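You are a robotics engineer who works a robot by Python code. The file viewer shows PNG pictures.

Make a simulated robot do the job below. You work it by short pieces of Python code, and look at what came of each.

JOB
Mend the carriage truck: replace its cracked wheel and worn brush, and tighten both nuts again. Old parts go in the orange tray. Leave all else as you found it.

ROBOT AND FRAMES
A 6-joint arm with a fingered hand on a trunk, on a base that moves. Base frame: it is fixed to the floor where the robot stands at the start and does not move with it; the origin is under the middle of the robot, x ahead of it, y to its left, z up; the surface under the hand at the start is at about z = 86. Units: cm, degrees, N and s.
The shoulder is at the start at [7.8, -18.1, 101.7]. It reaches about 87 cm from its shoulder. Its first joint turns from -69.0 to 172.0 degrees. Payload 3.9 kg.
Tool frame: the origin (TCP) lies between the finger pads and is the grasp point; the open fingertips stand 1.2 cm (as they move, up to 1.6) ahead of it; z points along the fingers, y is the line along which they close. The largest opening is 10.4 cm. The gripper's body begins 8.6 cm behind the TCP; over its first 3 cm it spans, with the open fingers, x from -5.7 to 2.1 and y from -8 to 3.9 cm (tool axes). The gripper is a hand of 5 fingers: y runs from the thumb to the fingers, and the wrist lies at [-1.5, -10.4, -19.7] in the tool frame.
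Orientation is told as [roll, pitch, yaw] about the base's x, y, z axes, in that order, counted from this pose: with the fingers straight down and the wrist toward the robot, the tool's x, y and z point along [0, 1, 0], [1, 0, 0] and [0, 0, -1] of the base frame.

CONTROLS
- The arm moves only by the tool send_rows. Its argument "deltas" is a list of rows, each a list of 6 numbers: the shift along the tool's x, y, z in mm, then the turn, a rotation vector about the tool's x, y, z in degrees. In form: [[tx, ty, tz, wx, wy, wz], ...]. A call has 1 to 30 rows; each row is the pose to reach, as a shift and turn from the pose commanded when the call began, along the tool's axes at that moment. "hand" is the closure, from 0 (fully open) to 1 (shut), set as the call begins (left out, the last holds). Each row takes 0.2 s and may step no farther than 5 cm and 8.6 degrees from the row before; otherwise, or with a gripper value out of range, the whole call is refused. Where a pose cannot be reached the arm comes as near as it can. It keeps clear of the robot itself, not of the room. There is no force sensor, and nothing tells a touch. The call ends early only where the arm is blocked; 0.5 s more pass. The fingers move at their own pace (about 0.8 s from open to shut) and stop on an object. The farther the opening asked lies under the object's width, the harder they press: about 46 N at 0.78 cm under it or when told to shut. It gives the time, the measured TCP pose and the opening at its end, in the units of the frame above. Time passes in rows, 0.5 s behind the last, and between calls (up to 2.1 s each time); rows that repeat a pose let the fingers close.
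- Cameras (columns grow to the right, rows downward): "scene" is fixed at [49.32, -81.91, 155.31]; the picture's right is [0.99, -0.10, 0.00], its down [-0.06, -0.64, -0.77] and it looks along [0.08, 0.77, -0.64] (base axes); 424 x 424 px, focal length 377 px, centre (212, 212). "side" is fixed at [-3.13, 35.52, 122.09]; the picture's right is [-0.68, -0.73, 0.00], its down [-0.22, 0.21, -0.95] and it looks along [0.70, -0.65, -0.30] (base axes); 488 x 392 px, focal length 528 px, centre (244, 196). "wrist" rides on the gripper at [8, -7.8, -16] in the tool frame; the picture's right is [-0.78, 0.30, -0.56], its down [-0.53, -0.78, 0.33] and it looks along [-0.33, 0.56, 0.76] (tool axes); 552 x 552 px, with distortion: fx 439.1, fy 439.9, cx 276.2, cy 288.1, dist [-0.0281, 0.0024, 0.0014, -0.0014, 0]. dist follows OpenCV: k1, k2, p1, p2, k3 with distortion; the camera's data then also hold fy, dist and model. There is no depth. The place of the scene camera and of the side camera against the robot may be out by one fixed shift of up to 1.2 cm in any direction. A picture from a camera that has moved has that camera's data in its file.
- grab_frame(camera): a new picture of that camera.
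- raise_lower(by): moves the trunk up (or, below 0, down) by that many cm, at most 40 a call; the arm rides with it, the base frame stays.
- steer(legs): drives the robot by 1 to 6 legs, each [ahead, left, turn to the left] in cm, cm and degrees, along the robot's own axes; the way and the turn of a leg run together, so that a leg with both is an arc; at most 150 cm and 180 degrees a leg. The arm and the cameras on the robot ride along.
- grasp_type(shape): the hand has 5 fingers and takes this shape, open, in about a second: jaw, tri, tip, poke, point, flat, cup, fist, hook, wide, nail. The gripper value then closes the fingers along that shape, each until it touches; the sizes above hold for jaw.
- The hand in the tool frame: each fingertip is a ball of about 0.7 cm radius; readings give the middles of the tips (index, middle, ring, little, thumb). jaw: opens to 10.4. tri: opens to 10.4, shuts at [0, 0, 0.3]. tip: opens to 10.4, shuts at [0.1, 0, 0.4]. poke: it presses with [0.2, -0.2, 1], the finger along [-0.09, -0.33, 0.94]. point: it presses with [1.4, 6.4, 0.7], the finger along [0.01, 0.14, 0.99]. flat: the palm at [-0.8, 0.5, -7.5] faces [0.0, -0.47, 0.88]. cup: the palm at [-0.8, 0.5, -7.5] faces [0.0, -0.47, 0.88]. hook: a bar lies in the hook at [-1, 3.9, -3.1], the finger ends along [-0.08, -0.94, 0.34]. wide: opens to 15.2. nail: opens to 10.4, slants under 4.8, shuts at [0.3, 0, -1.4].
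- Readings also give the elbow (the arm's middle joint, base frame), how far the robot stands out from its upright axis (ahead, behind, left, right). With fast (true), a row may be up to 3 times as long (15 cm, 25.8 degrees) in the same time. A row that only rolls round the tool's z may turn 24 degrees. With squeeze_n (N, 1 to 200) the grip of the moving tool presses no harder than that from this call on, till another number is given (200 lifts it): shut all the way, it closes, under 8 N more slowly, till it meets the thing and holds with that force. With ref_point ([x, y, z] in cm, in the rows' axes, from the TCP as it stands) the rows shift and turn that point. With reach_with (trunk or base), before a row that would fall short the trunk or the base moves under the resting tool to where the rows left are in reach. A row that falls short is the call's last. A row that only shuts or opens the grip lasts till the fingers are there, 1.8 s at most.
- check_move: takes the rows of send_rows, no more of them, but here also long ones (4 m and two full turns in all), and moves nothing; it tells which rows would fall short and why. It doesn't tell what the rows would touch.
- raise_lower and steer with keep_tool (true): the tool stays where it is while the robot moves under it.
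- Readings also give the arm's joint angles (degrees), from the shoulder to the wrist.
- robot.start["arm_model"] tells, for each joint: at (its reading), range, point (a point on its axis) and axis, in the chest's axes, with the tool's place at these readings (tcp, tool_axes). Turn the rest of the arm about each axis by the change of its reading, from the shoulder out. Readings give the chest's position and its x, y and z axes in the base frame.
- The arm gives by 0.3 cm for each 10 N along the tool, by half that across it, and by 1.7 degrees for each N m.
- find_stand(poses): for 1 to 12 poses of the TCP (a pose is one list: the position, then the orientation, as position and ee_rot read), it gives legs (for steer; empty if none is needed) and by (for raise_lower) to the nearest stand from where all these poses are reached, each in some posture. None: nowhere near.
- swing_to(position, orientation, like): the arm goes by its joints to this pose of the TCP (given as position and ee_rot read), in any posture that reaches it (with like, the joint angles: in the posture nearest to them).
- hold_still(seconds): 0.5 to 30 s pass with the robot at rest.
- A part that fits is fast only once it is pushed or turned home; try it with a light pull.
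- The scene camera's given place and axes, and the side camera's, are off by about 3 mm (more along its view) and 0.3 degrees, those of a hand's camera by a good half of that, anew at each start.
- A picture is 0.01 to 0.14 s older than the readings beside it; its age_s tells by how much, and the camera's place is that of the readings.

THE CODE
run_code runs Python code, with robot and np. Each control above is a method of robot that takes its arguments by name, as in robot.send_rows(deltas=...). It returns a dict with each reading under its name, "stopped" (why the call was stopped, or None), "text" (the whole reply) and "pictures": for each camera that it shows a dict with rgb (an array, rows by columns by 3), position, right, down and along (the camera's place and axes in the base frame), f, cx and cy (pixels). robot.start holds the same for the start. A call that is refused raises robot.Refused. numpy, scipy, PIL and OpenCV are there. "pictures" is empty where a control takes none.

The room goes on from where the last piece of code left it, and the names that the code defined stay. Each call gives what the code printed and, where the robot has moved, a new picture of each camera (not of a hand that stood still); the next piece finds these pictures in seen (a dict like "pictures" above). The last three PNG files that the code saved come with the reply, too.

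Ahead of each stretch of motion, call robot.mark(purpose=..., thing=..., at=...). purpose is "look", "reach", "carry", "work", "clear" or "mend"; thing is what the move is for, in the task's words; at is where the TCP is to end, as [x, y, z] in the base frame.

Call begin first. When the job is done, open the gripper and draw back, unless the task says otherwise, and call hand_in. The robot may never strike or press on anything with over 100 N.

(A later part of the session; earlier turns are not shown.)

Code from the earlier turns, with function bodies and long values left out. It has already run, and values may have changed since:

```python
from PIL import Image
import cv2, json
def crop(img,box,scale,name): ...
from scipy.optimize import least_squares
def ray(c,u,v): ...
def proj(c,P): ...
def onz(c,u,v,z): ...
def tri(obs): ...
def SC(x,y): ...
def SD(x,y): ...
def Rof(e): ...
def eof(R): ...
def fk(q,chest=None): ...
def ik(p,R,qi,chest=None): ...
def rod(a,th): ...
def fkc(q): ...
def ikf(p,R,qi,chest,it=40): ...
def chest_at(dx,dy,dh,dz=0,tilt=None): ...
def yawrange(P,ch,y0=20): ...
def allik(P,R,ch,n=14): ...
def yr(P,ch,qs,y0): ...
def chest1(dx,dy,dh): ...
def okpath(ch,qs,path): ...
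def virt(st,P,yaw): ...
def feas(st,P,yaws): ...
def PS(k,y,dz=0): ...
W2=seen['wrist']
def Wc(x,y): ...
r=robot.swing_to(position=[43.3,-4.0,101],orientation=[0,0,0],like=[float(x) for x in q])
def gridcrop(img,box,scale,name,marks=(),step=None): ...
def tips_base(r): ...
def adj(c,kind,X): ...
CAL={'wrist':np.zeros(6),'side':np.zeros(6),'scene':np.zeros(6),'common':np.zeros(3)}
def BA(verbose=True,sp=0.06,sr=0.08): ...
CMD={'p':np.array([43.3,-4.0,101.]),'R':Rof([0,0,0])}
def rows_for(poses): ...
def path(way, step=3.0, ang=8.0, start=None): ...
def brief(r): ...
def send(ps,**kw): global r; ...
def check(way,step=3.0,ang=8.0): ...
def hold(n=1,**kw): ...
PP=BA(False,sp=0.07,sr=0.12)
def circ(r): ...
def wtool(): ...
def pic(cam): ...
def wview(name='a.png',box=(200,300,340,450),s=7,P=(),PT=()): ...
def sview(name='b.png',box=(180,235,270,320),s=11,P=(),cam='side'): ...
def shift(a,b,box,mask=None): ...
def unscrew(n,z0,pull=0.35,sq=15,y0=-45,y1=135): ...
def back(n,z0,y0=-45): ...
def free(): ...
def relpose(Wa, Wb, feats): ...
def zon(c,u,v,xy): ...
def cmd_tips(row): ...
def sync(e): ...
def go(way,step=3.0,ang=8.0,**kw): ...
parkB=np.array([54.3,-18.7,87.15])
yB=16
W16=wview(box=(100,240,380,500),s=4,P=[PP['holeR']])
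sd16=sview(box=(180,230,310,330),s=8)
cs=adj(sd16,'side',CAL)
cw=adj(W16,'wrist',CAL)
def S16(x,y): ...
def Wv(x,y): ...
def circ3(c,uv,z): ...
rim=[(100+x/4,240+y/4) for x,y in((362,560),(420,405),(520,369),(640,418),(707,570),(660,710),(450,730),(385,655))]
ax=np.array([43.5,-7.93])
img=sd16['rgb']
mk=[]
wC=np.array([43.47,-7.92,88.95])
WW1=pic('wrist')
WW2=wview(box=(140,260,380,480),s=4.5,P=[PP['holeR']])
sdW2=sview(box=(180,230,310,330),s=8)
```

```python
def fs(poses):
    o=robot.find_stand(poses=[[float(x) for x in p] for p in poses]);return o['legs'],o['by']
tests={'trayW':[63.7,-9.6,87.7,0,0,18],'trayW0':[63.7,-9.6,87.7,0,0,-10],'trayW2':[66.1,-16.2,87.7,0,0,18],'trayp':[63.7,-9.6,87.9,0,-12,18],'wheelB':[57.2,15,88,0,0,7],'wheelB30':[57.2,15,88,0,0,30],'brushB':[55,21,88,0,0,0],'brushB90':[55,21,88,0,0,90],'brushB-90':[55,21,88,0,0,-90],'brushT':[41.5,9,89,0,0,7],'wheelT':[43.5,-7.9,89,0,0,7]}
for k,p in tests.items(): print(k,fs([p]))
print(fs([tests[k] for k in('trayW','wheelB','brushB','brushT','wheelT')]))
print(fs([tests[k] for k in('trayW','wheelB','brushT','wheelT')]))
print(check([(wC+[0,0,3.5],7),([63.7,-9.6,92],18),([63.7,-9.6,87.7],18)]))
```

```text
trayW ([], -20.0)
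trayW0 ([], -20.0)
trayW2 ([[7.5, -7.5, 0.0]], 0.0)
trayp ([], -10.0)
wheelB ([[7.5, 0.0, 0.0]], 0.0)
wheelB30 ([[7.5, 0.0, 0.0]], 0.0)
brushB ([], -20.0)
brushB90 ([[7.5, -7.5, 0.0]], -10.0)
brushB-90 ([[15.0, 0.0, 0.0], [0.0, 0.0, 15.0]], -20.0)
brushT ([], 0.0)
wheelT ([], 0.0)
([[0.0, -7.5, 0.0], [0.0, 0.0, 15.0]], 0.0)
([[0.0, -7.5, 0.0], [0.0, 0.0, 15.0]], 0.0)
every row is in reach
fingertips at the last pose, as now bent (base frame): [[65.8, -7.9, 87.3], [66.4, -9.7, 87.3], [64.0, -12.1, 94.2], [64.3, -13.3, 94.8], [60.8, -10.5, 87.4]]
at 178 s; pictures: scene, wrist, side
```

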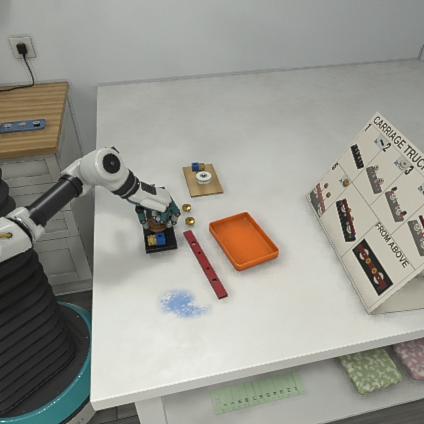

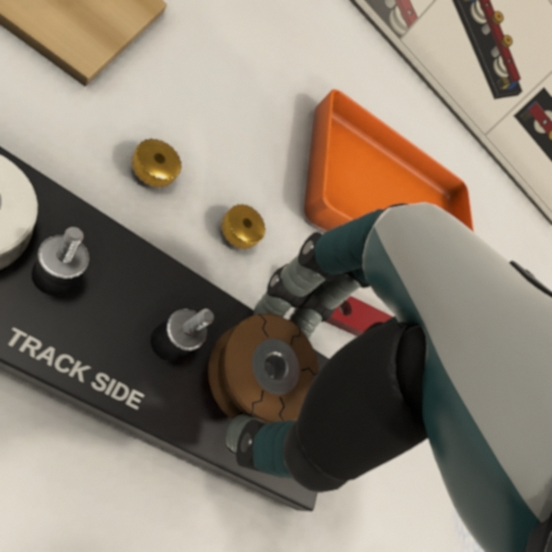

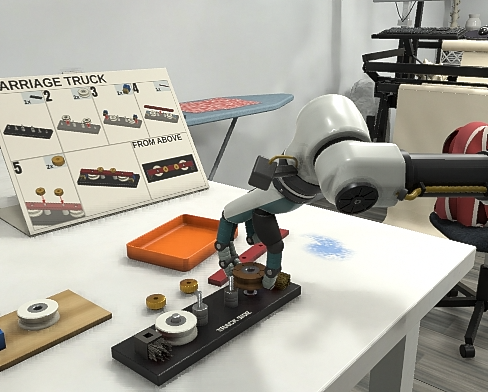

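```python
def chk(way):
    ps=[];p0=CMD['p'];e0=CMD['e']
    ps=path(way,12,30)
    return robot.check_move(deltas=rows_for([(p,Rof(e)) for p,e in ps]))['text'].split('\n')[0][:330]
up=(wC+[0,0,3.5],7)
for n,w in {'tray far':[([65.8,-15.5,92],18),([65.8,-15.5,87.7],18)],'tray mid':[([64.9,-13.5,92],18),([64.9,-13.5,87.7],18)],
 'wheelB7':[([57.2,15,92],7),([57.2,15,88],7)],'wheelB30':[([57.2,15,92],30),([57.2,15,88],30)],
 'brushB0':[([55,21,92],0),([55,21,88.3],0)],'brushB90':[([55,21,92],90),([55,21,88.3],90)],'brushB-90':[([50,10,92],-60),([55,21,92],-90),([55,21,88.3],-90)],
 'brushT7':[([41.5,9,94],7),([41.5,9,89],7)],'brushT97':[([41.5,9,94],97),([41.5,9,89],97)],'brushT-83':[([45,9,94],-40),([41.5,9,92],-83),([41.5,9,89],-83)]}.items():
    print(n,chk([up]+w))
for z in (88.8,89.0):
    cb=adj(W2,'wrist',CAL);print([onz(cb,65+x/8,210+y/8,z) for x,y in((347,215),(278,178),(385,157),(412,255),(306,280),(470,150),(497,255))])
```

```text
tray far every row is in reach
tray mid every row is in reach
wheelB7 every row is in reach
wheelB30 every row is in reach
brushB0 every row is in reach
brushB90 would fall short: row 5 (row 5: the arm is stretched; short by 1.2 cm and 0.0 degrees; the last pose is in reach with the trunk moved by -15.0 cm; with reach_with the robot looks for a place from which the rows are in reach)
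brushB-90 would fall short: row 5, 6, 7 (row 5: joint 3 at its end (1 is at the shoulder); short by 0.7 cm and 2.0 degrees; the last pose is in reach with the trunk moved by -25.0 cm; with reach_with the robot looks for a place from which the rows are in reach)
brushT7 every row is in reach
brushT97 every row is in reach
brushT-83 would fall short: row 5 (row 5: joint 5 at its end (1 is at the shoulder); short by 0.7 cm and 7.0 degrees; another posture of the arm reaches the last pose; with reach_with the robot looks for a place from which the rows are in reach)
[array([55.08, 21.4 , 88.8 ]), array([53.97, 22.42, 88.8 ]), array([56.27, 22.56, 88.8 ]), array([56.11, 20.32, 88.8 ]), array([53.82, 20.13, 88.8 ]), array([58.09, 22.46, 88.8 ]), array([57.86, 20.03, 88.8 ])]
[array([55.  , 21.32, 89.  ]), array([53.89, 22.34, 89.  ]), array([56.19, 22.48, 89.  ]), array([56.02, 20.24, 89.  ]), array([53.74, 20.05, 89.  ]), array([58.  , 22.38, 89.  ]), array([57.77, 19.95, 89.  ])]
at 178 s; pictures: scene, wrist, side
```

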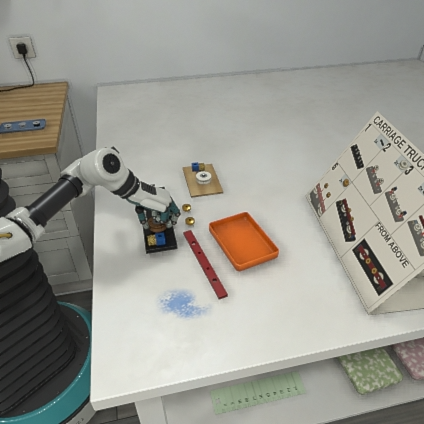

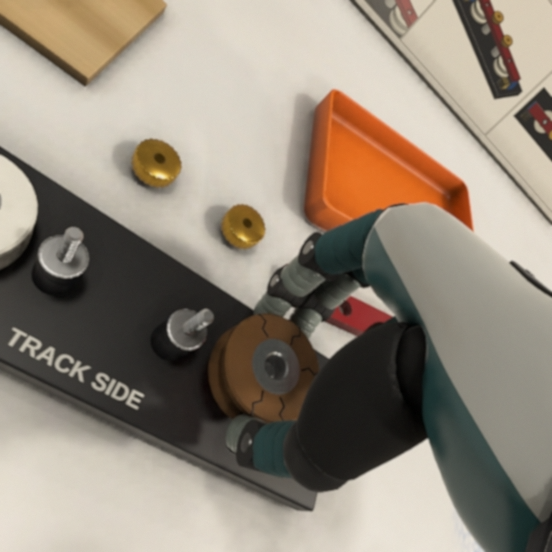

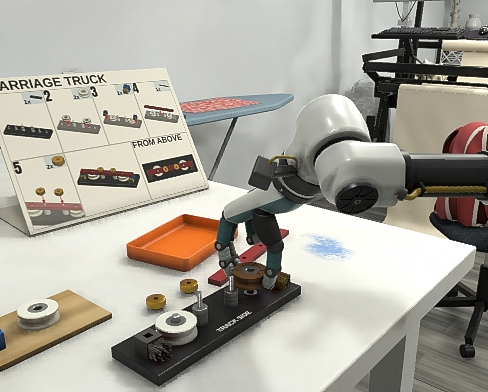

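```python
tw=np.array([65.5,-15.2,87.7])
robot.mark(purpose='carry',thing='cracked wheel',at=list(tw))
go([(wC+[0,0,3.0],7,0.75),([47,-8.6,93],9),([63.5,-14.5,92.5],18),(tw+[0,0,3],18),(tw+[0,0,0.8],18,1.1)])
W17=wview(box=(60,150,460,550),s=2.5);sd17=sview(box=(110,190,260,290),s=7)
```

```text
t 181.4 pos [65.6, -14.94, 88.44] rot [0.0, -0.3, 18.1] open 3.86 stop None | cmd [ 65.5 -15.2  88.5] [ 0.  0. 18.]
   tips [0.79, 2.51, 0.44] [-0.91, 2.5, 0.36] [0.06, -3.1, 0.31] q [18.2, 43.8, 0.0, 61.6, 36.9, -49.8, 6.9] chest [-12.87, -3.54, 133.46]
at 181 s; pictures: scene, wrist, side, a.png, b.png
```

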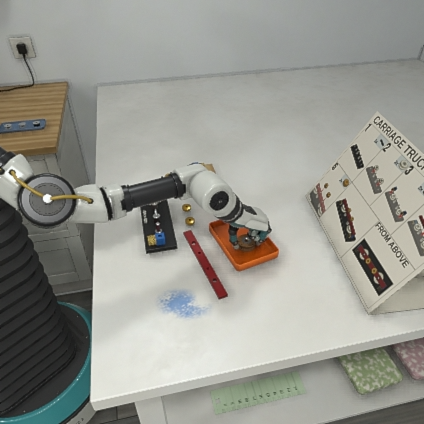

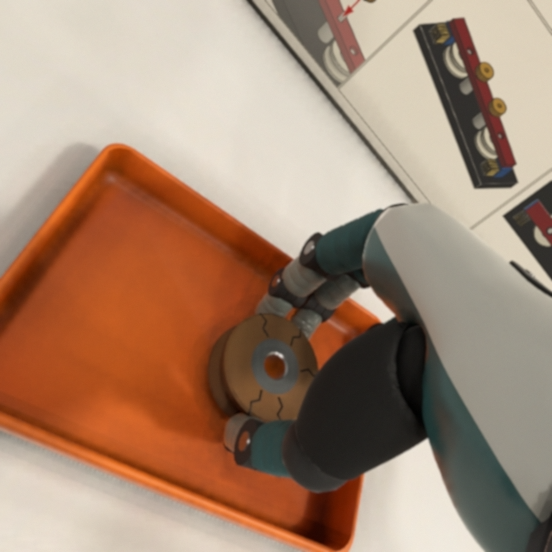

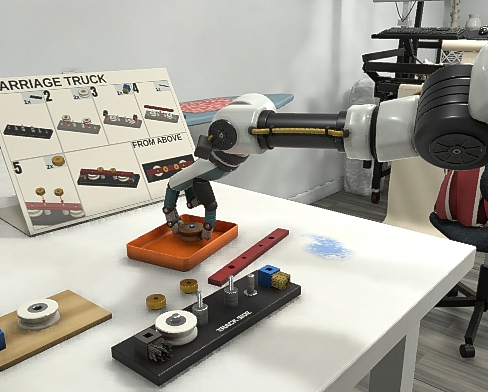

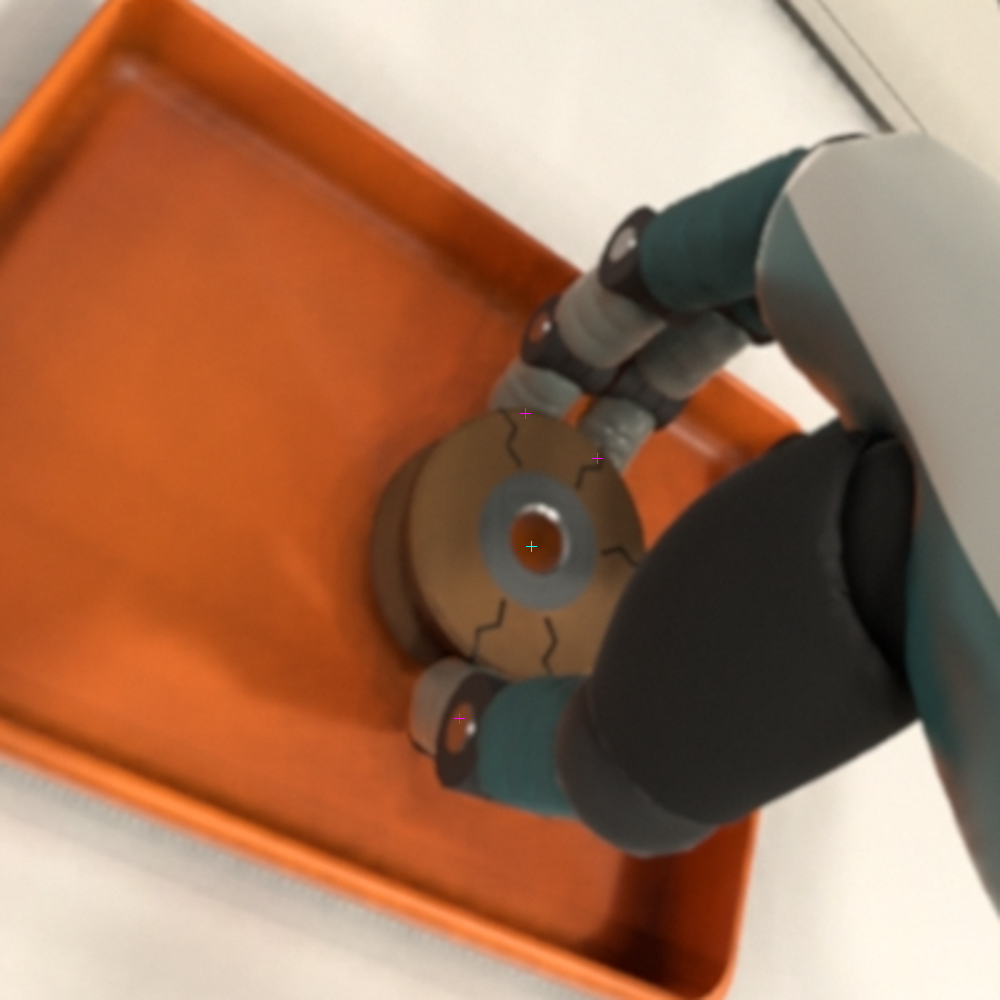

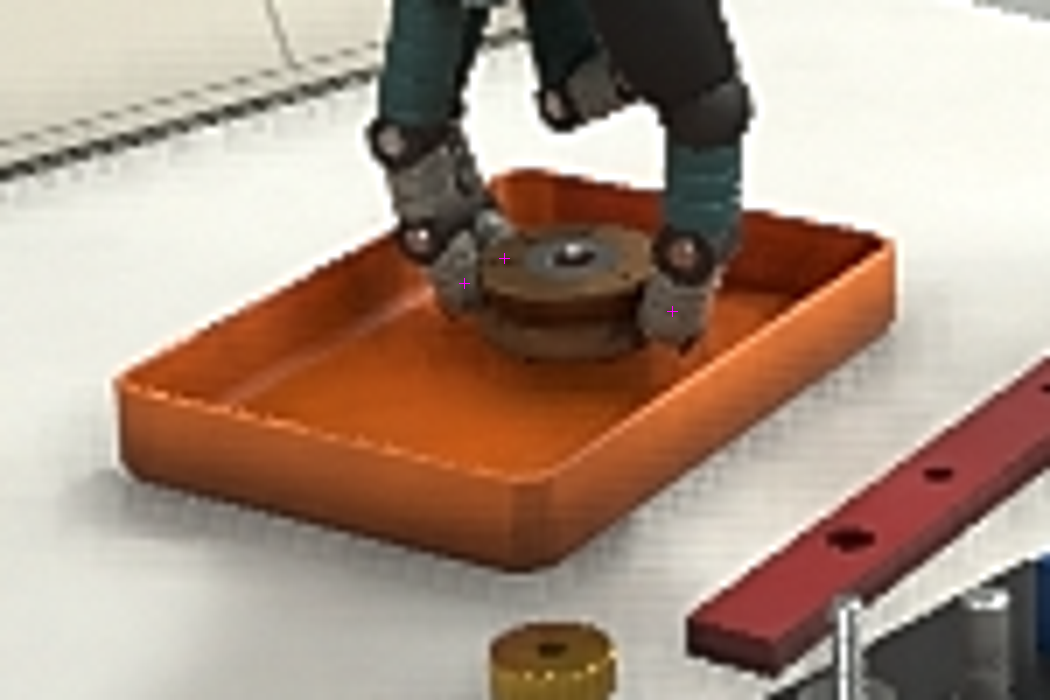

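```python
go([(tw,18)],step=0.4)
robot.mark(purpose='clear',thing='cracked wheel',at=list(tw+[0,0,5]))
hold(1,hand=0.46)
nw=PP['wheelnew'].copy();print(nw)
robot.mark(purpose='reach',thing='new wheel',at=[nw[0],nw[1],88.1])
go([(tw+[0,0,3],18,1.5),([64,-11,93],17),([nw[0]+0.5,nw[1]-3,93.0],8,4),([nw[0],nw[1],92.0],7)])
W18=wview(box=(0,230,380,520),s=3,P=[nw]);sd18=sview(box=(0,260,110,350),s=10,P=[nw]);r18=r
```

```text
t 182.9 pos [65.58, -15.12, 87.7] rot [0.0, -0.3, 18.1] open 3.83 stop None | cmd [ 65.5 -15.2  87.7] [ 0.  0. 18.]
   tips [0.79, 2.51, 0.44] [-0.91, 2.5, 0.36] [-0.1, -3.06, 0.27] q [18.3, 43.3, 0.0, 60.5, 36.8, -48.9, 6.3] chest [-12.89, -3.55, 133.45]
t 184.3 pos [65.54, -15.15, 87.68] rot [0.0, -0.3, 18.1] open 5.64 stop None | cmd [ 65.5 -15.2  87.7] [ 0.  0. 18.]
   tips [0.89, 3.51, 0.38] [-0.87, 3.52, 0.38] [-0.08, -3.6, 0.35] q [18.2, 43.3, 0.0, 60.6, 36.8, -48.9, 6.4] chest [-12.9, -3.55, 133.46]
[57.03 15.05 88.84]
t 187.8 pos [56.98, 15.05, 91.88] rot [0.1, -0.1, 7.3] open 5.64 stop None | cmd [57.03 15.05 92.  ] [0. 0. 7.]
   tips [0.89, 3.51, 0.38] [-0.87, 3.52, 0.38] [-0.08, -3.6, 0.35] q [34.0, 6.1, 0.0, 64.8, -15.5, -67.7, 35.2] chest [-12.99, -3.36, 133.46]
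at 188 s; pictures: scene, wrist, side, a.png, b.png
```

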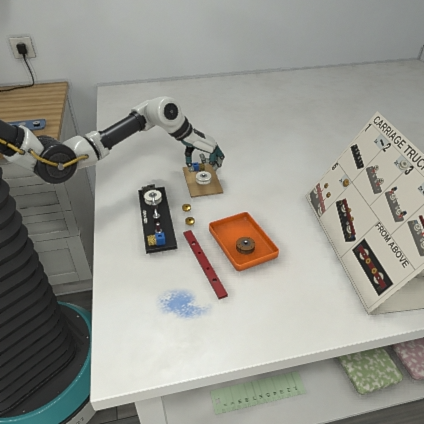

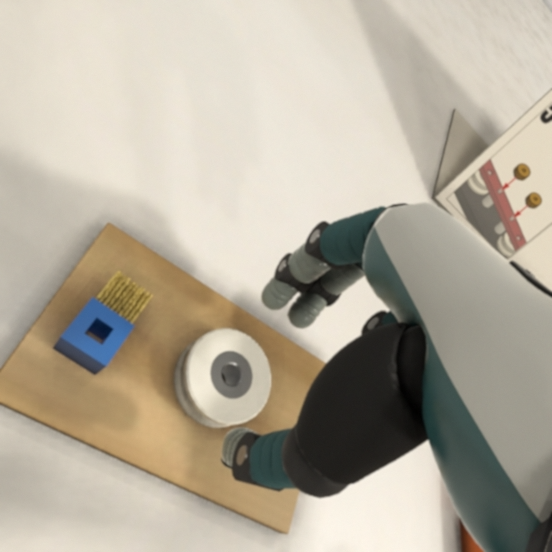

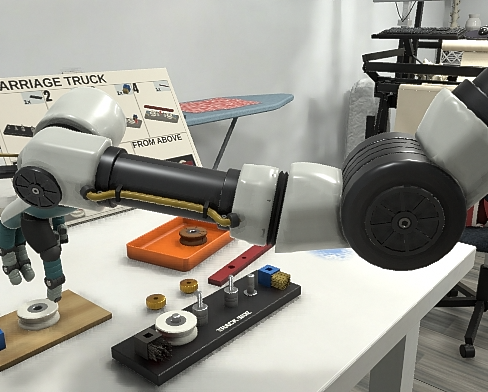

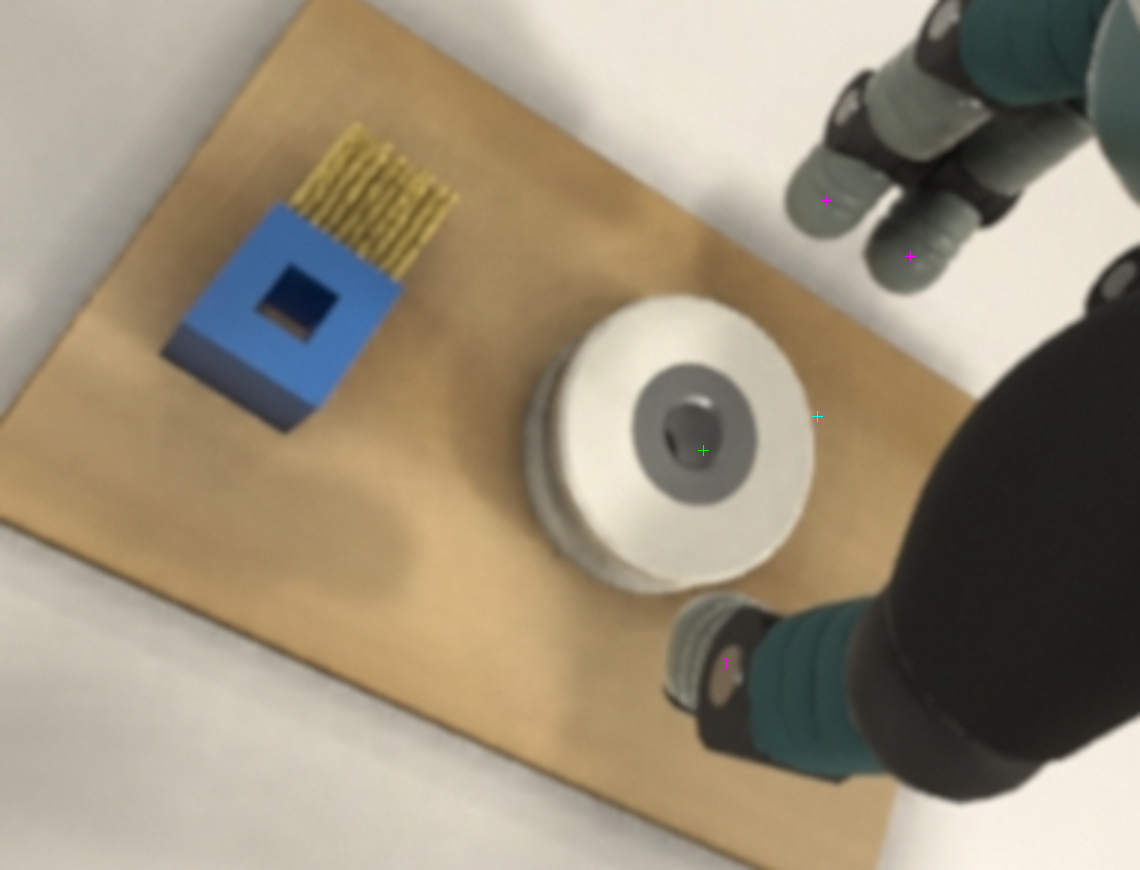

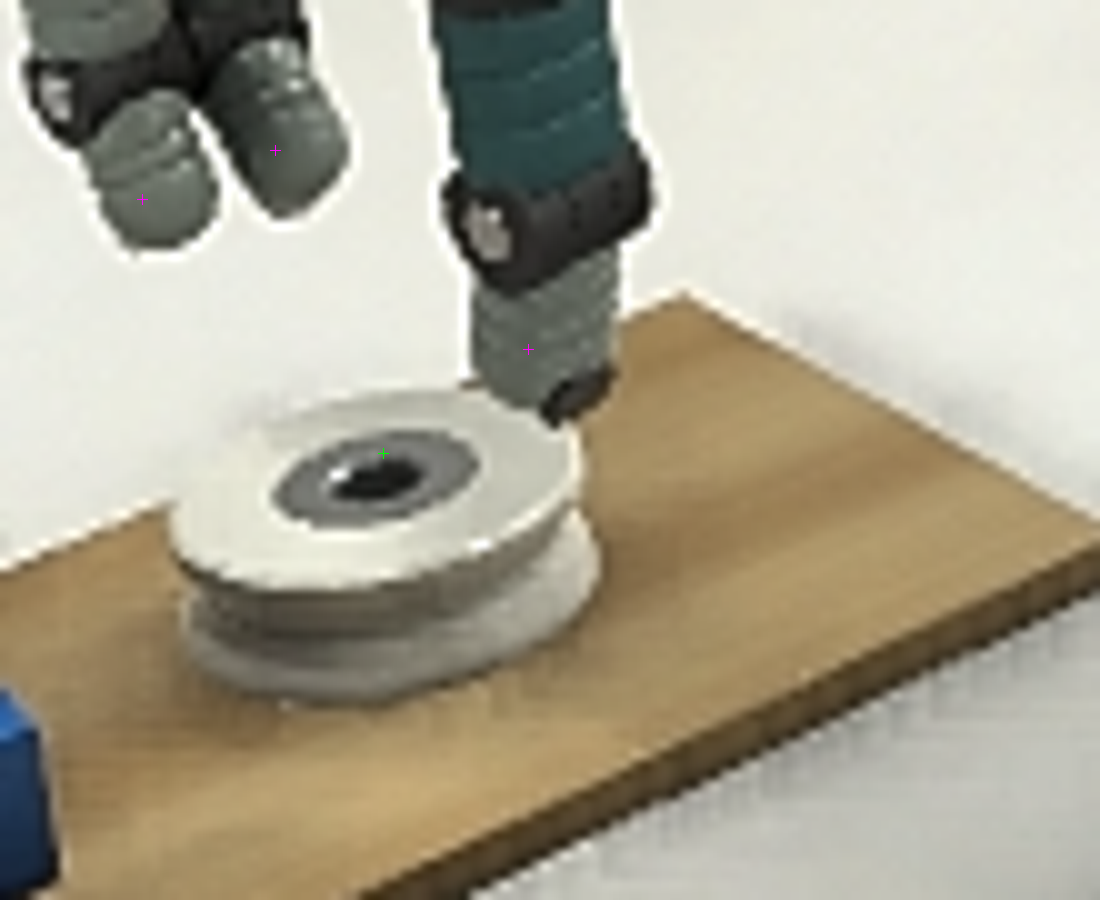

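```python
cs=adj(sd18,'side',CAL);cw=adj(W18,'wrist',CAL)
def Wv(x,y): return (cw,x/3,230+y/3)
def Sv(x,y): return (cs,x/10,260+y/10)
P,e=tri([Wv(695,434),Sv(376,478),(adj(W2,'wrist',CAL),65+548/8,210+476/8)]);print('hub',P,e)
rim=[(x/3,230+y/3) for x,y in((558,430),(590,330),(680,295),(775,340),(815,450),(790,540),(700,585),(600,530))]
for z in (88.3,88.5): print(z,circ3(cw,rim,z))
print('board corner',tri([(cw,288,532),(cs,897/8,270+345/8)]))
# brush block corners
top=[(281,200),(404,287),(317,408),(183,322)];bot=[(287,434),(161,354)]
for z in (88.6,88.7,88.8): print(z,[onz(*Wv(*p),z)[:2] for p in top], onz(*Wv(298,302),z)[:2])
for z in (86.55,86.65): print(z,[onz(*Wv(*p),z)[:2] for p in bot])
print('hole',[onz(*Wv(*p),88.7)[:2] for p in((291,263),(340,298),(306,343),(255,308))])
print('bristle tips',[onz(*Wv(*p),88.5)[:2] for p in((356,123),(459,196))])
print('corner by side',tri([Wv(317,408),Sv(38,728)]))
```

```text
hub [57.4  15.12 88.38] [0.02, 0.08, 0.07]
88.3 (array([57.44, 15.12]), np.float64(2.4355580893442115))
88.5 (array([57.34, 15.19]), np.float64(2.4106986333810974))
board corner (array([53.1 ,  7.39, 86.39]), [0.05, 0.05])
88.6 [array([56.27, 22.61]), array([56.33, 20.43]), array([54.11, 20.37]), array([54.02, 22.51])] [55.18 21.49]
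88.7 [array([56.23, 22.61]), array([56.28, 20.44]), array([54.08, 20.37]), array([53.99, 22.51])] [55.15 21.5 ]
88.8 [array([56.19, 22.6 ]), array([56.24, 20.45]), array([54.05, 20.38]), array([53.96, 22.51])] [55.11 21.5 ]
86.55 [array([54.15, 20.32]), array([54.06, 22.51])]
86.65 [array([54.12, 20.33]), array([54.03, 22.51])]
hole [array([55.55, 21.92]), array([55.56, 21.07]), array([54.74, 21.05]), array([54.72, 21.9 ])]
bristle tips [array([58.05, 22.54]), array([58.14, 20.61])]
corner by side (array([54.1 , 20.3 , 88.58]), [0.07, 0.07])
at 188 s; pictures: none, as the robot has not moved
```

```python
nw=np.array([57.4,15.13,87.92])
go([([nw[0],nw[1],90.3],7),(nw,7,0.8)],hand=0.42)
hold(1,hand=1.0,squeeze_n=15);circ(r);WN0=pic('wrist');rN0=r
robot.mark(purpose='carry',thing='new wheel',at=list(wC))
go([(nw+[0,0,2],7,0.8),([56,12,93.3],7),([47,-7,93.3],7,3.5),([wC[0],wC[1],92.6],7),([wC[0],wC[1],92.0],7)]);circ(r);rN1=r
WN1=wview(box=(140,260,380,480),s=4.5);sdN1=sview(box=(200,235,300,315),s=11)
```

```text
t 188.9 pos [57.41, 15.06, 87.93] rot [0.1, -0.2, 7.3] open 5.91 stop None | cmd [57.4  15.13 87.92] [0. 0. 7.]
   tips [0.88, 3.7, 0.34] [-0.9, 3.7, 0.39] [0.05, -3.77, 0.27] q [34.3, 6.0, 0.0, 56.7, -16.8, -60.1, 37.6] chest [-12.99, -3.35, 133.46]
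t 189.8 pos [57.42, 15.02, 87.93] rot [0.1, -0.1, 7.3] open 4.36 stop None | cmd [57.4  15.13 87.92] [0. 0. 7.]
   tips [0.9, 2.69, 0.41] [-0.93, 2.61, 0.34] [-0.07, -3.21, 0.3] q [34.5, 6.0, 0.0, 56.4, -16.7, -60.0, 37.6] chest [-13.08, -3.37, 133.44]
   circle tool [ 0.11 -0.21] r 3.01 world [57.2  15.1  87.58]
t 194.0 pos [43.54, -7.95, 92.17] rot [0.1, -0.2, 7.3] open 3.8 stop None | cmd [43.47 -7.92 92.  ] [0. 0. 7.]
   tips [0.87, 2.56, 0.36] [-0.9, 2.36, 0.38] [0.02, -3.04, 0.34] q [-19.4, 41.3, 0.0, 120.2, 7.4, -72.8, 58.4] chest [-13.09, -3.6, 133.5]
   circle tool [ 0.29 -0.22] r 2.84 world [43.29 -7.69 91.81]
at 194 s; pictures: scene, wrist, side, a.png, b.png
```

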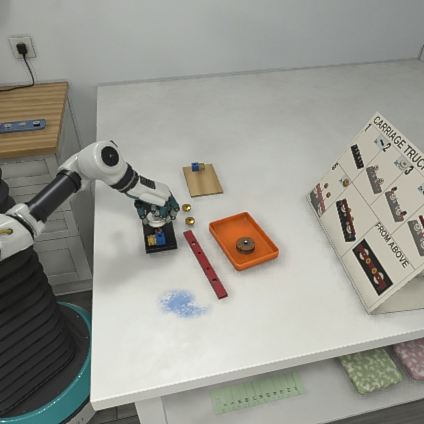

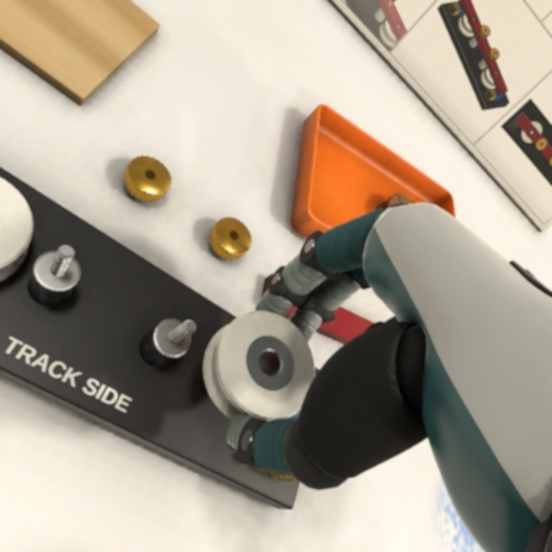

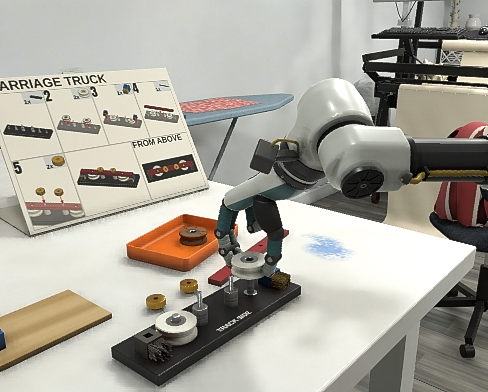

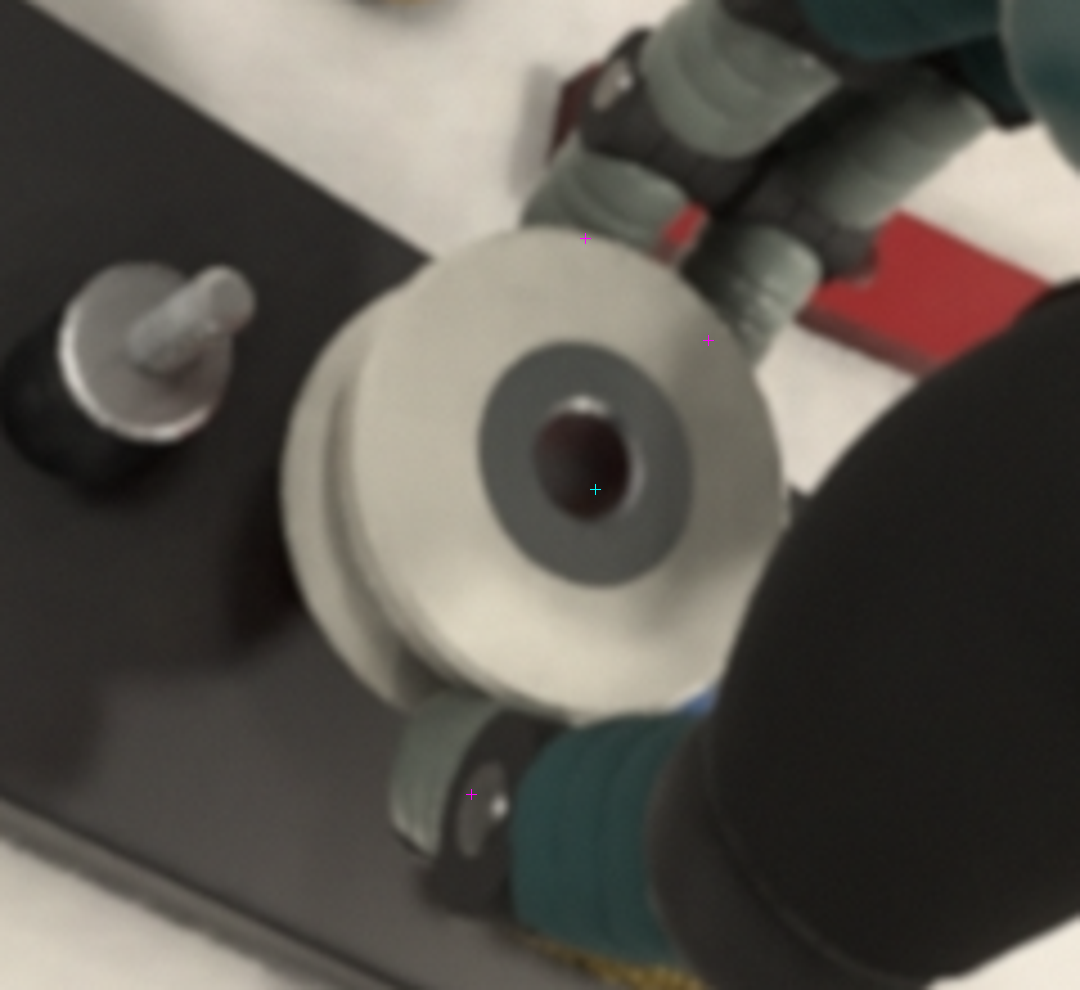

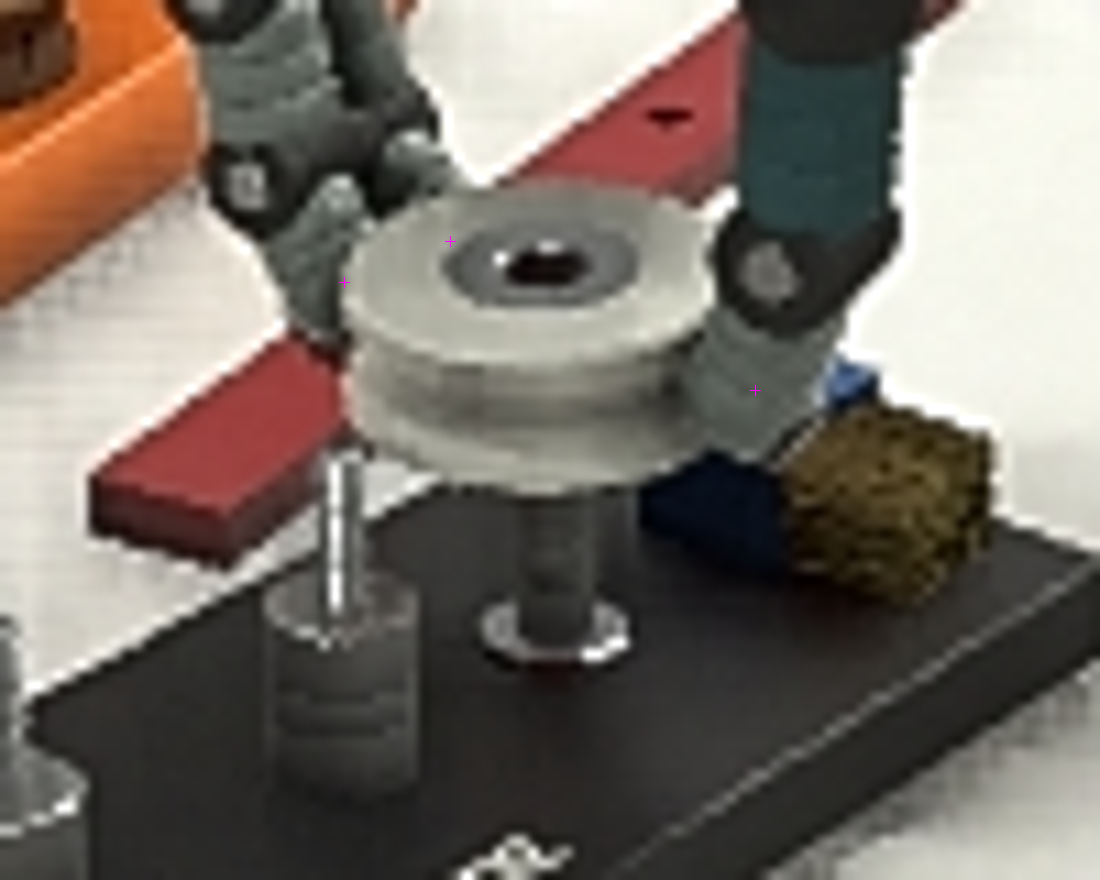

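```python
def gray(a): return cv2.cvtColor(a,cv2.COLOR_RGB2GRAY).astype(np.float32)
def ortho(c,P,half,res=0.02,off=(0,0),g=None):
    n=int(half/res);xs=np.arange(-n,n+1)*res
    X,Y=np.meshgrid(xs,xs);Q=np.stack([P[0]+X.ravel(),P[1]+Y.ravel(),np.full(X.size,P[2])],1)
    uv=(proj(c,Q)-0.5).astype(np.float32).reshape(X.shape+(2,))
    return cv2.remap(c['rgb'] if g is None else g,uv[...,0],uv[...,1],cv2.INTER_CUBIC)
def refine(cref,Wn,feats,verbose=True,thr=0.85):
    cb=adj(Wn,'wrist',CAL);ga=gray(cref['rgb']);gb=gray(cb['rgb']);P=[];U=[];Q=[]
    for f in feats:
        p=np.array(f[:3]);h=f[3]
        ua=proj(cref,p)[0];ub=proj(cb,p)[0]
        if min(ua.min(),ub.min())<8 or max(ua.max(),ub.max())>544: continue
        t=ortho(cref,p,h,g=ga);s=ortho(cb,p,h+0.6,g=gb)
        res=cv2.matchTemplate(s,t,cv2.TM_CCOEFF_NORMED);_,v,_,l=cv2.minMaxLoc(res)
        d=(np.array(l)-(res.shape[0]-1)/2)*0.02
        Q.append((round(v,2),d.round(2).tolist()))
        if v>thr: P.append(p);U.append(proj(cb,p+[d[0],d[1],0])[0])
    P=np.array(P);U=np.array(U)
    f=lambda d: np.r_[(proj(adj(cb,'wrist',{'wrist':d}),P)-U).ravel()/0.3,d[:3]/0.12,d[3:]/0.25]
    o=least_squares(f,np.zeros(6),loss='soft_l1')
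    if verbose: print('match',Q,'\n  corr',o.x.round(2),'res',(o.fun[:-6]*0.3).round(1))
    return adj(cb,'wrist',{'wrist':o.x})
cref=adj(WW2,'wrist',CAL)
F=[tuple(onz(cref,u,v,z))+(h,) for u,v,z,h in((186,330,89.5,0.9),(63,258,89.5,0.9),(206,316,91.5,0.3),(73,236,91.5,0.3),(159,160,87.5,1.3),(246,224,87.5,1.3),(30,345,87.35,0.8),(75,370,87.35,0.8),(125,393,87.35,0.8),(87,80,86.5,1.0),(334,93,88.4,1.0))]
cn=refine(cref,WN1,F)
def blobcenter(img,box,fn,s=8):
    a=np.array(Image.fromarray(img).crop(box).resize(((box[2]-box[0])*s,(box[3]-box[1])*s),Image.BICUBIC)).astype(float)
    m=fn(a).astype(np.uint8);cs_,_=cv2.findContours(m,cv2.RETR_EXTERNAL,cv2.CHAIN_APPROX_NONE);c=max(cs_,key=cv2.contourArea)
    (x,y),(w,h),an=cv2.fitEllipse(cv2.convexHull(c) if False else c);return box[0]+(x+.5)/s,box[1]+(y+.5)/s,w/s,h/s,an
ho=blobcenter(WW2['rgb'],(248,334,304,398),lambda a:(a[...,0]-a[...,2])<22);hn=blobcenter(WN1['rgb'],(240,330,300,396),lambda a:a.mean(2)<125)
so=blobcenter(sdW2['rgb'],(240,264,262,275),lambda a:(a[...,0]-a[...,2])<28,12);sn=blobcenter(sdN1['rgb'],(238,254,261,265),lambda a:a.mean(2)<135,12)
print(ho,hn,so,sn,sep='\n')
cs=adj(sdN1,'side',CAL)
Po,e=tri([(cref,)+ho[:2],(cs,)+so[:2]]);print('old',Po,e)
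Pn,e=tri([(cn,)+hn[:2],(cs,)+sn[:2]]);print('new',Pn,e,'diff',Pn-Po)
c1=refine(cref,WW1,F);h1=blobcenter(WW1['rgb'],(248,334,304,398),lambda a:(a[...,0]-a[...,2])<22);print(h1,'seated',onz(c1,h1[0],h1[1],Po[2]-1.5))
print('washer',onz(cs,200+556/11,235+630/11,87.65),'new hub on that z',proj(cs,[Po[0],Po[1],87.65]), (200+556/11,235+630/11))
```

```text
match [(0.94, [0.02, -0.04]), (0.99, [0.02, -0.06]), (0.87, [0.04, -0.06]), (0.94, [0.02, -0.06]), (0.99, [0.02, -0.06]), (0.99, [0.02, -0.06]), (0.98, [0.02, -0.06]), (1.0, [0.02, -0.06]), (0.98, [0.02, -0.06]), (0.99, [0.0, -0.08]), (1.0, [-0.04, -0.06])] 
  corr [-0.04  0.02 -0.03  0.09 -0.02  0.05] res [ 0.3  0.2  0.  -0.1 -0.3  0.2 -0.  -0.1 -0.1  0.2 -0.1  0.1  0.  -0.   0.  -0.1  0.  -0.  -0.1 -0.1  0.1 -0.1]
(276.12421226501465, 366.5263442993164, 45.421470642089844, 56.0233039855957, 161.06092834472656)
(276.4038276672363, 361.94461250305176, 58.74695587158203, 62.857810974121094, 12.038779258728027)
(250.62150382995605, 269.15410232543945, 9.592137654622396, 18.67768732706706, 87.47488403320312)
(249.66535441080728, 258.23798243204754, 9.661303838094076, 19.997018178304035, 85.77935791015625)
old [43.6  -7.98 91.02] [0.07, 0.07]
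new [43.86 -8.02 92.49] [0.08, 0.08] diff [ 0.26 -0.04  1.47]
match [(0.91, [-0.02, -0.02]), (0.98, [-0.04, -0.02]), (0.95, [-0.02, -0.02]), (0.95, [-0.04, -0.02]), (0.99, [-0.08, -0.02]), (0.99, [-0.06, -0.02]), (0.99, [-0.02, -0.02]), (1.0, [-0.02, -0.02]), (0.99, [-0.02, -0.02]), (1.0, [-0.08, -0.04]), (1.0, [-0.1, 0.0])] 
  corr [ 0.01 -0.   -0.01  0.07 -0.02  0.11] res [-0.2  0.   0.2 -0.  -0.3 -0.1  0.1 -0.1  0.3 -0.2 -0.  -0.3  0.   0.3 -0.   0.2 -0.   0.1  0.   0.  -0.1  0. ]
(274.9714183807373, 363.6635265350342, 45.294864654541016, 49.69793701171875, 12.182870864868164) seated [43.72 -7.85 89.52]
washer [43.49 -7.99 87.65] new hub on that z [[249.88 292.02]] (250.54545454545456, 292.27272727272725)
at 194 s; pictures: none, as the robot has not moved
```

```python
from scipy.optimize import minimize
from scipy.ndimage import map_coordinates,gaussian_filter
def samp(g,uv): return map_coordinates(g,[uv[:,1]-0.5,uv[:,0]-0.5],order=1,mode='nearest')
def ringscore(c,g,P,rad,dr,angs):
    d=np.stack([np.cos(angs),np.sin(angs),0*angs],1)
    return np.mean(samp(g,proj(c,P+d*(rad+dr)))-samp(g,proj(c,P+d*(rad-dr))))
ANG=np.radians(np.arange(0,360,5.))
def fitring(c,P,rad,dr=0.06,sign=1,chan=None,angs=ANG,fitr=True):
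    a=c['rgb'].astype(float);g=gaussian_filter(chan(a) if chan else a.mean(2),0.6);P=np.array(P,float)
    best=max(((ringscore(c,g,P+[dx,dy,0],rad,dr*1.5,angs)*sign,dx,dy) for dx in np.arange(-.4,.41,.05) for dy in np.arange(-.4,.41,.05)))
    o=minimize(lambda x:-sign*ringscore(c,g,P+[x[0],x[1],0],rad+(x[2] if fitr else 0),dr,angs),[best[1],best[2],0],method='Nelder-Mead',options=dict(initial_simplex=np.array([best[1],best[2],0])+np.r_[np.zeros((1,3)),np.eye(3)*0.04]))
    Q=P+[o.x[0],o.x[1],0];return Q,rad+o.x[2]*fitr,-o.fun
rb=lambda a:a[...,0]-a[...,2]
Qo=fitring(cref,[43.55,-7.95,91.0],1.1,chan=rb);Qs=fitring(c1,[43.55,-7.95,89.5],1.1,chan=rb);Qn=fitring(cn,[43.55,-7.8,92.55],1.1)
So=fitring(adj(sdW2,'side',CAL),[43.55,-7.95,91.0],1.1,0.15,chan=rb,fitr=False);Sn=fitring(cs,[43.55,-7.8,92.55],1.1,0.15,fitr=False)
print(Qo,Qs,Qn,So,Sn,sep='\n')
Po,e=tri([(cref,)+tuple(proj(cref,Qo[0])[0]),(cs,)+tuple(proj(cs,So[0])[0])]);print('old',Po,e)
Pn,e=tri([(cn,)+tuple(proj(cn,Qn[0])[0]),(cs,)+tuple(proj(cs,Sn[0])[0])]);print('new',Pn,e,'diff',Pn-Po)
c16=refine(cref,W16,F,False);print('pin top',fitring(c16,[43.55,-7.95,89.5],1.1,chan=rb))
```

```text
(array([43.7 , -7.95, 91.  ]), np.float64(1.208194703176831), np.float64(20.0425800744879))
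(array([43.7 , -7.99, 89.5 ]), np.float64(1.2119676775604016), np.float64(17.74869104232564))
(array([43.69, -7.72, 92.55]), np.float64(1.199987064619732), np.float64(50.41448706385942))
(array([43.45, -7.85, 91.  ]), np.float64(1.1), np.float64(15.488139480513578))
(array([43.46, -7.62, 92.55]), np.float64(1.1), np.float64(36.3147674195339))
old [43.75 -8.06 90.83] [0.06, 0.06]
new [43.74 -7.82 92.39] [0.05, 0.05] diff [-0.01  0.24  1.57]
pin top (array([43.73, -8.  , 89.5 ]), np.float64(1.2092091131081735), np.float64(25.237562158688135))
at 194 s; pictures: none, as the robot has not moved
```

```python
wN=np.array([wC[0]+0.01,wC[1]-0.25,88.95])
go([([wN[0],wN[1],91.75],7),([wN[0],wN[1],90.8],7,0.25)]);circ(r)
WN2=wview(box=(140,260,380,480),s=4.5);sdN2=sview(box=(200,235,300,315),s=11)
cn2=refine(cref,WN2,F,False);Q=fitring(cn2,[43.7,-7.95,91.3],1.2);Sx=fitring(adj(sdN2,'side',CAL),[43.45,-7.85,91.3],1.2,0.15,fitr=False);print(Q,Sx)
print(tri([(cn2,)+tuple(proj(cn2,Q[0])[0]),(cs,)+tuple(proj(cs,Sx[0])[0])]))
```

```text
t 195.4 pos [43.61, -8.21, 90.84] rot [0.1, -0.2, 7.3] open 3.81 stop None | cmd [43.48 -8.17 90.8 ] [0. 0. 7.]
   tips [0.87, 2.56, 0.36] [-0.9, 2.36, 0.38] [-0.09, -2.96, 0.3] q [-19.5, 39.6, 0.0, 118.0, 6.2, -70.7, 57.3] chest [-13.1, -3.58, 133.5]
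   circle tool [ 0.28 -0.18] r 2.8 world [43.4  -7.95 90.49]
(array([43.65, -7.93, 91.3 ]), np.float64(1.1860039462650593), np.float64(50.344080088849964)) (array([43.36, -7.81, 91.3 ]), np.float64(1.2), np.float64(38.598900366975194))
(array([43.71, -8.05, 91.1 ]), [0.07, 0.07])
at 195 s; pictures: scene, wrist, side, a.png, b.png
```

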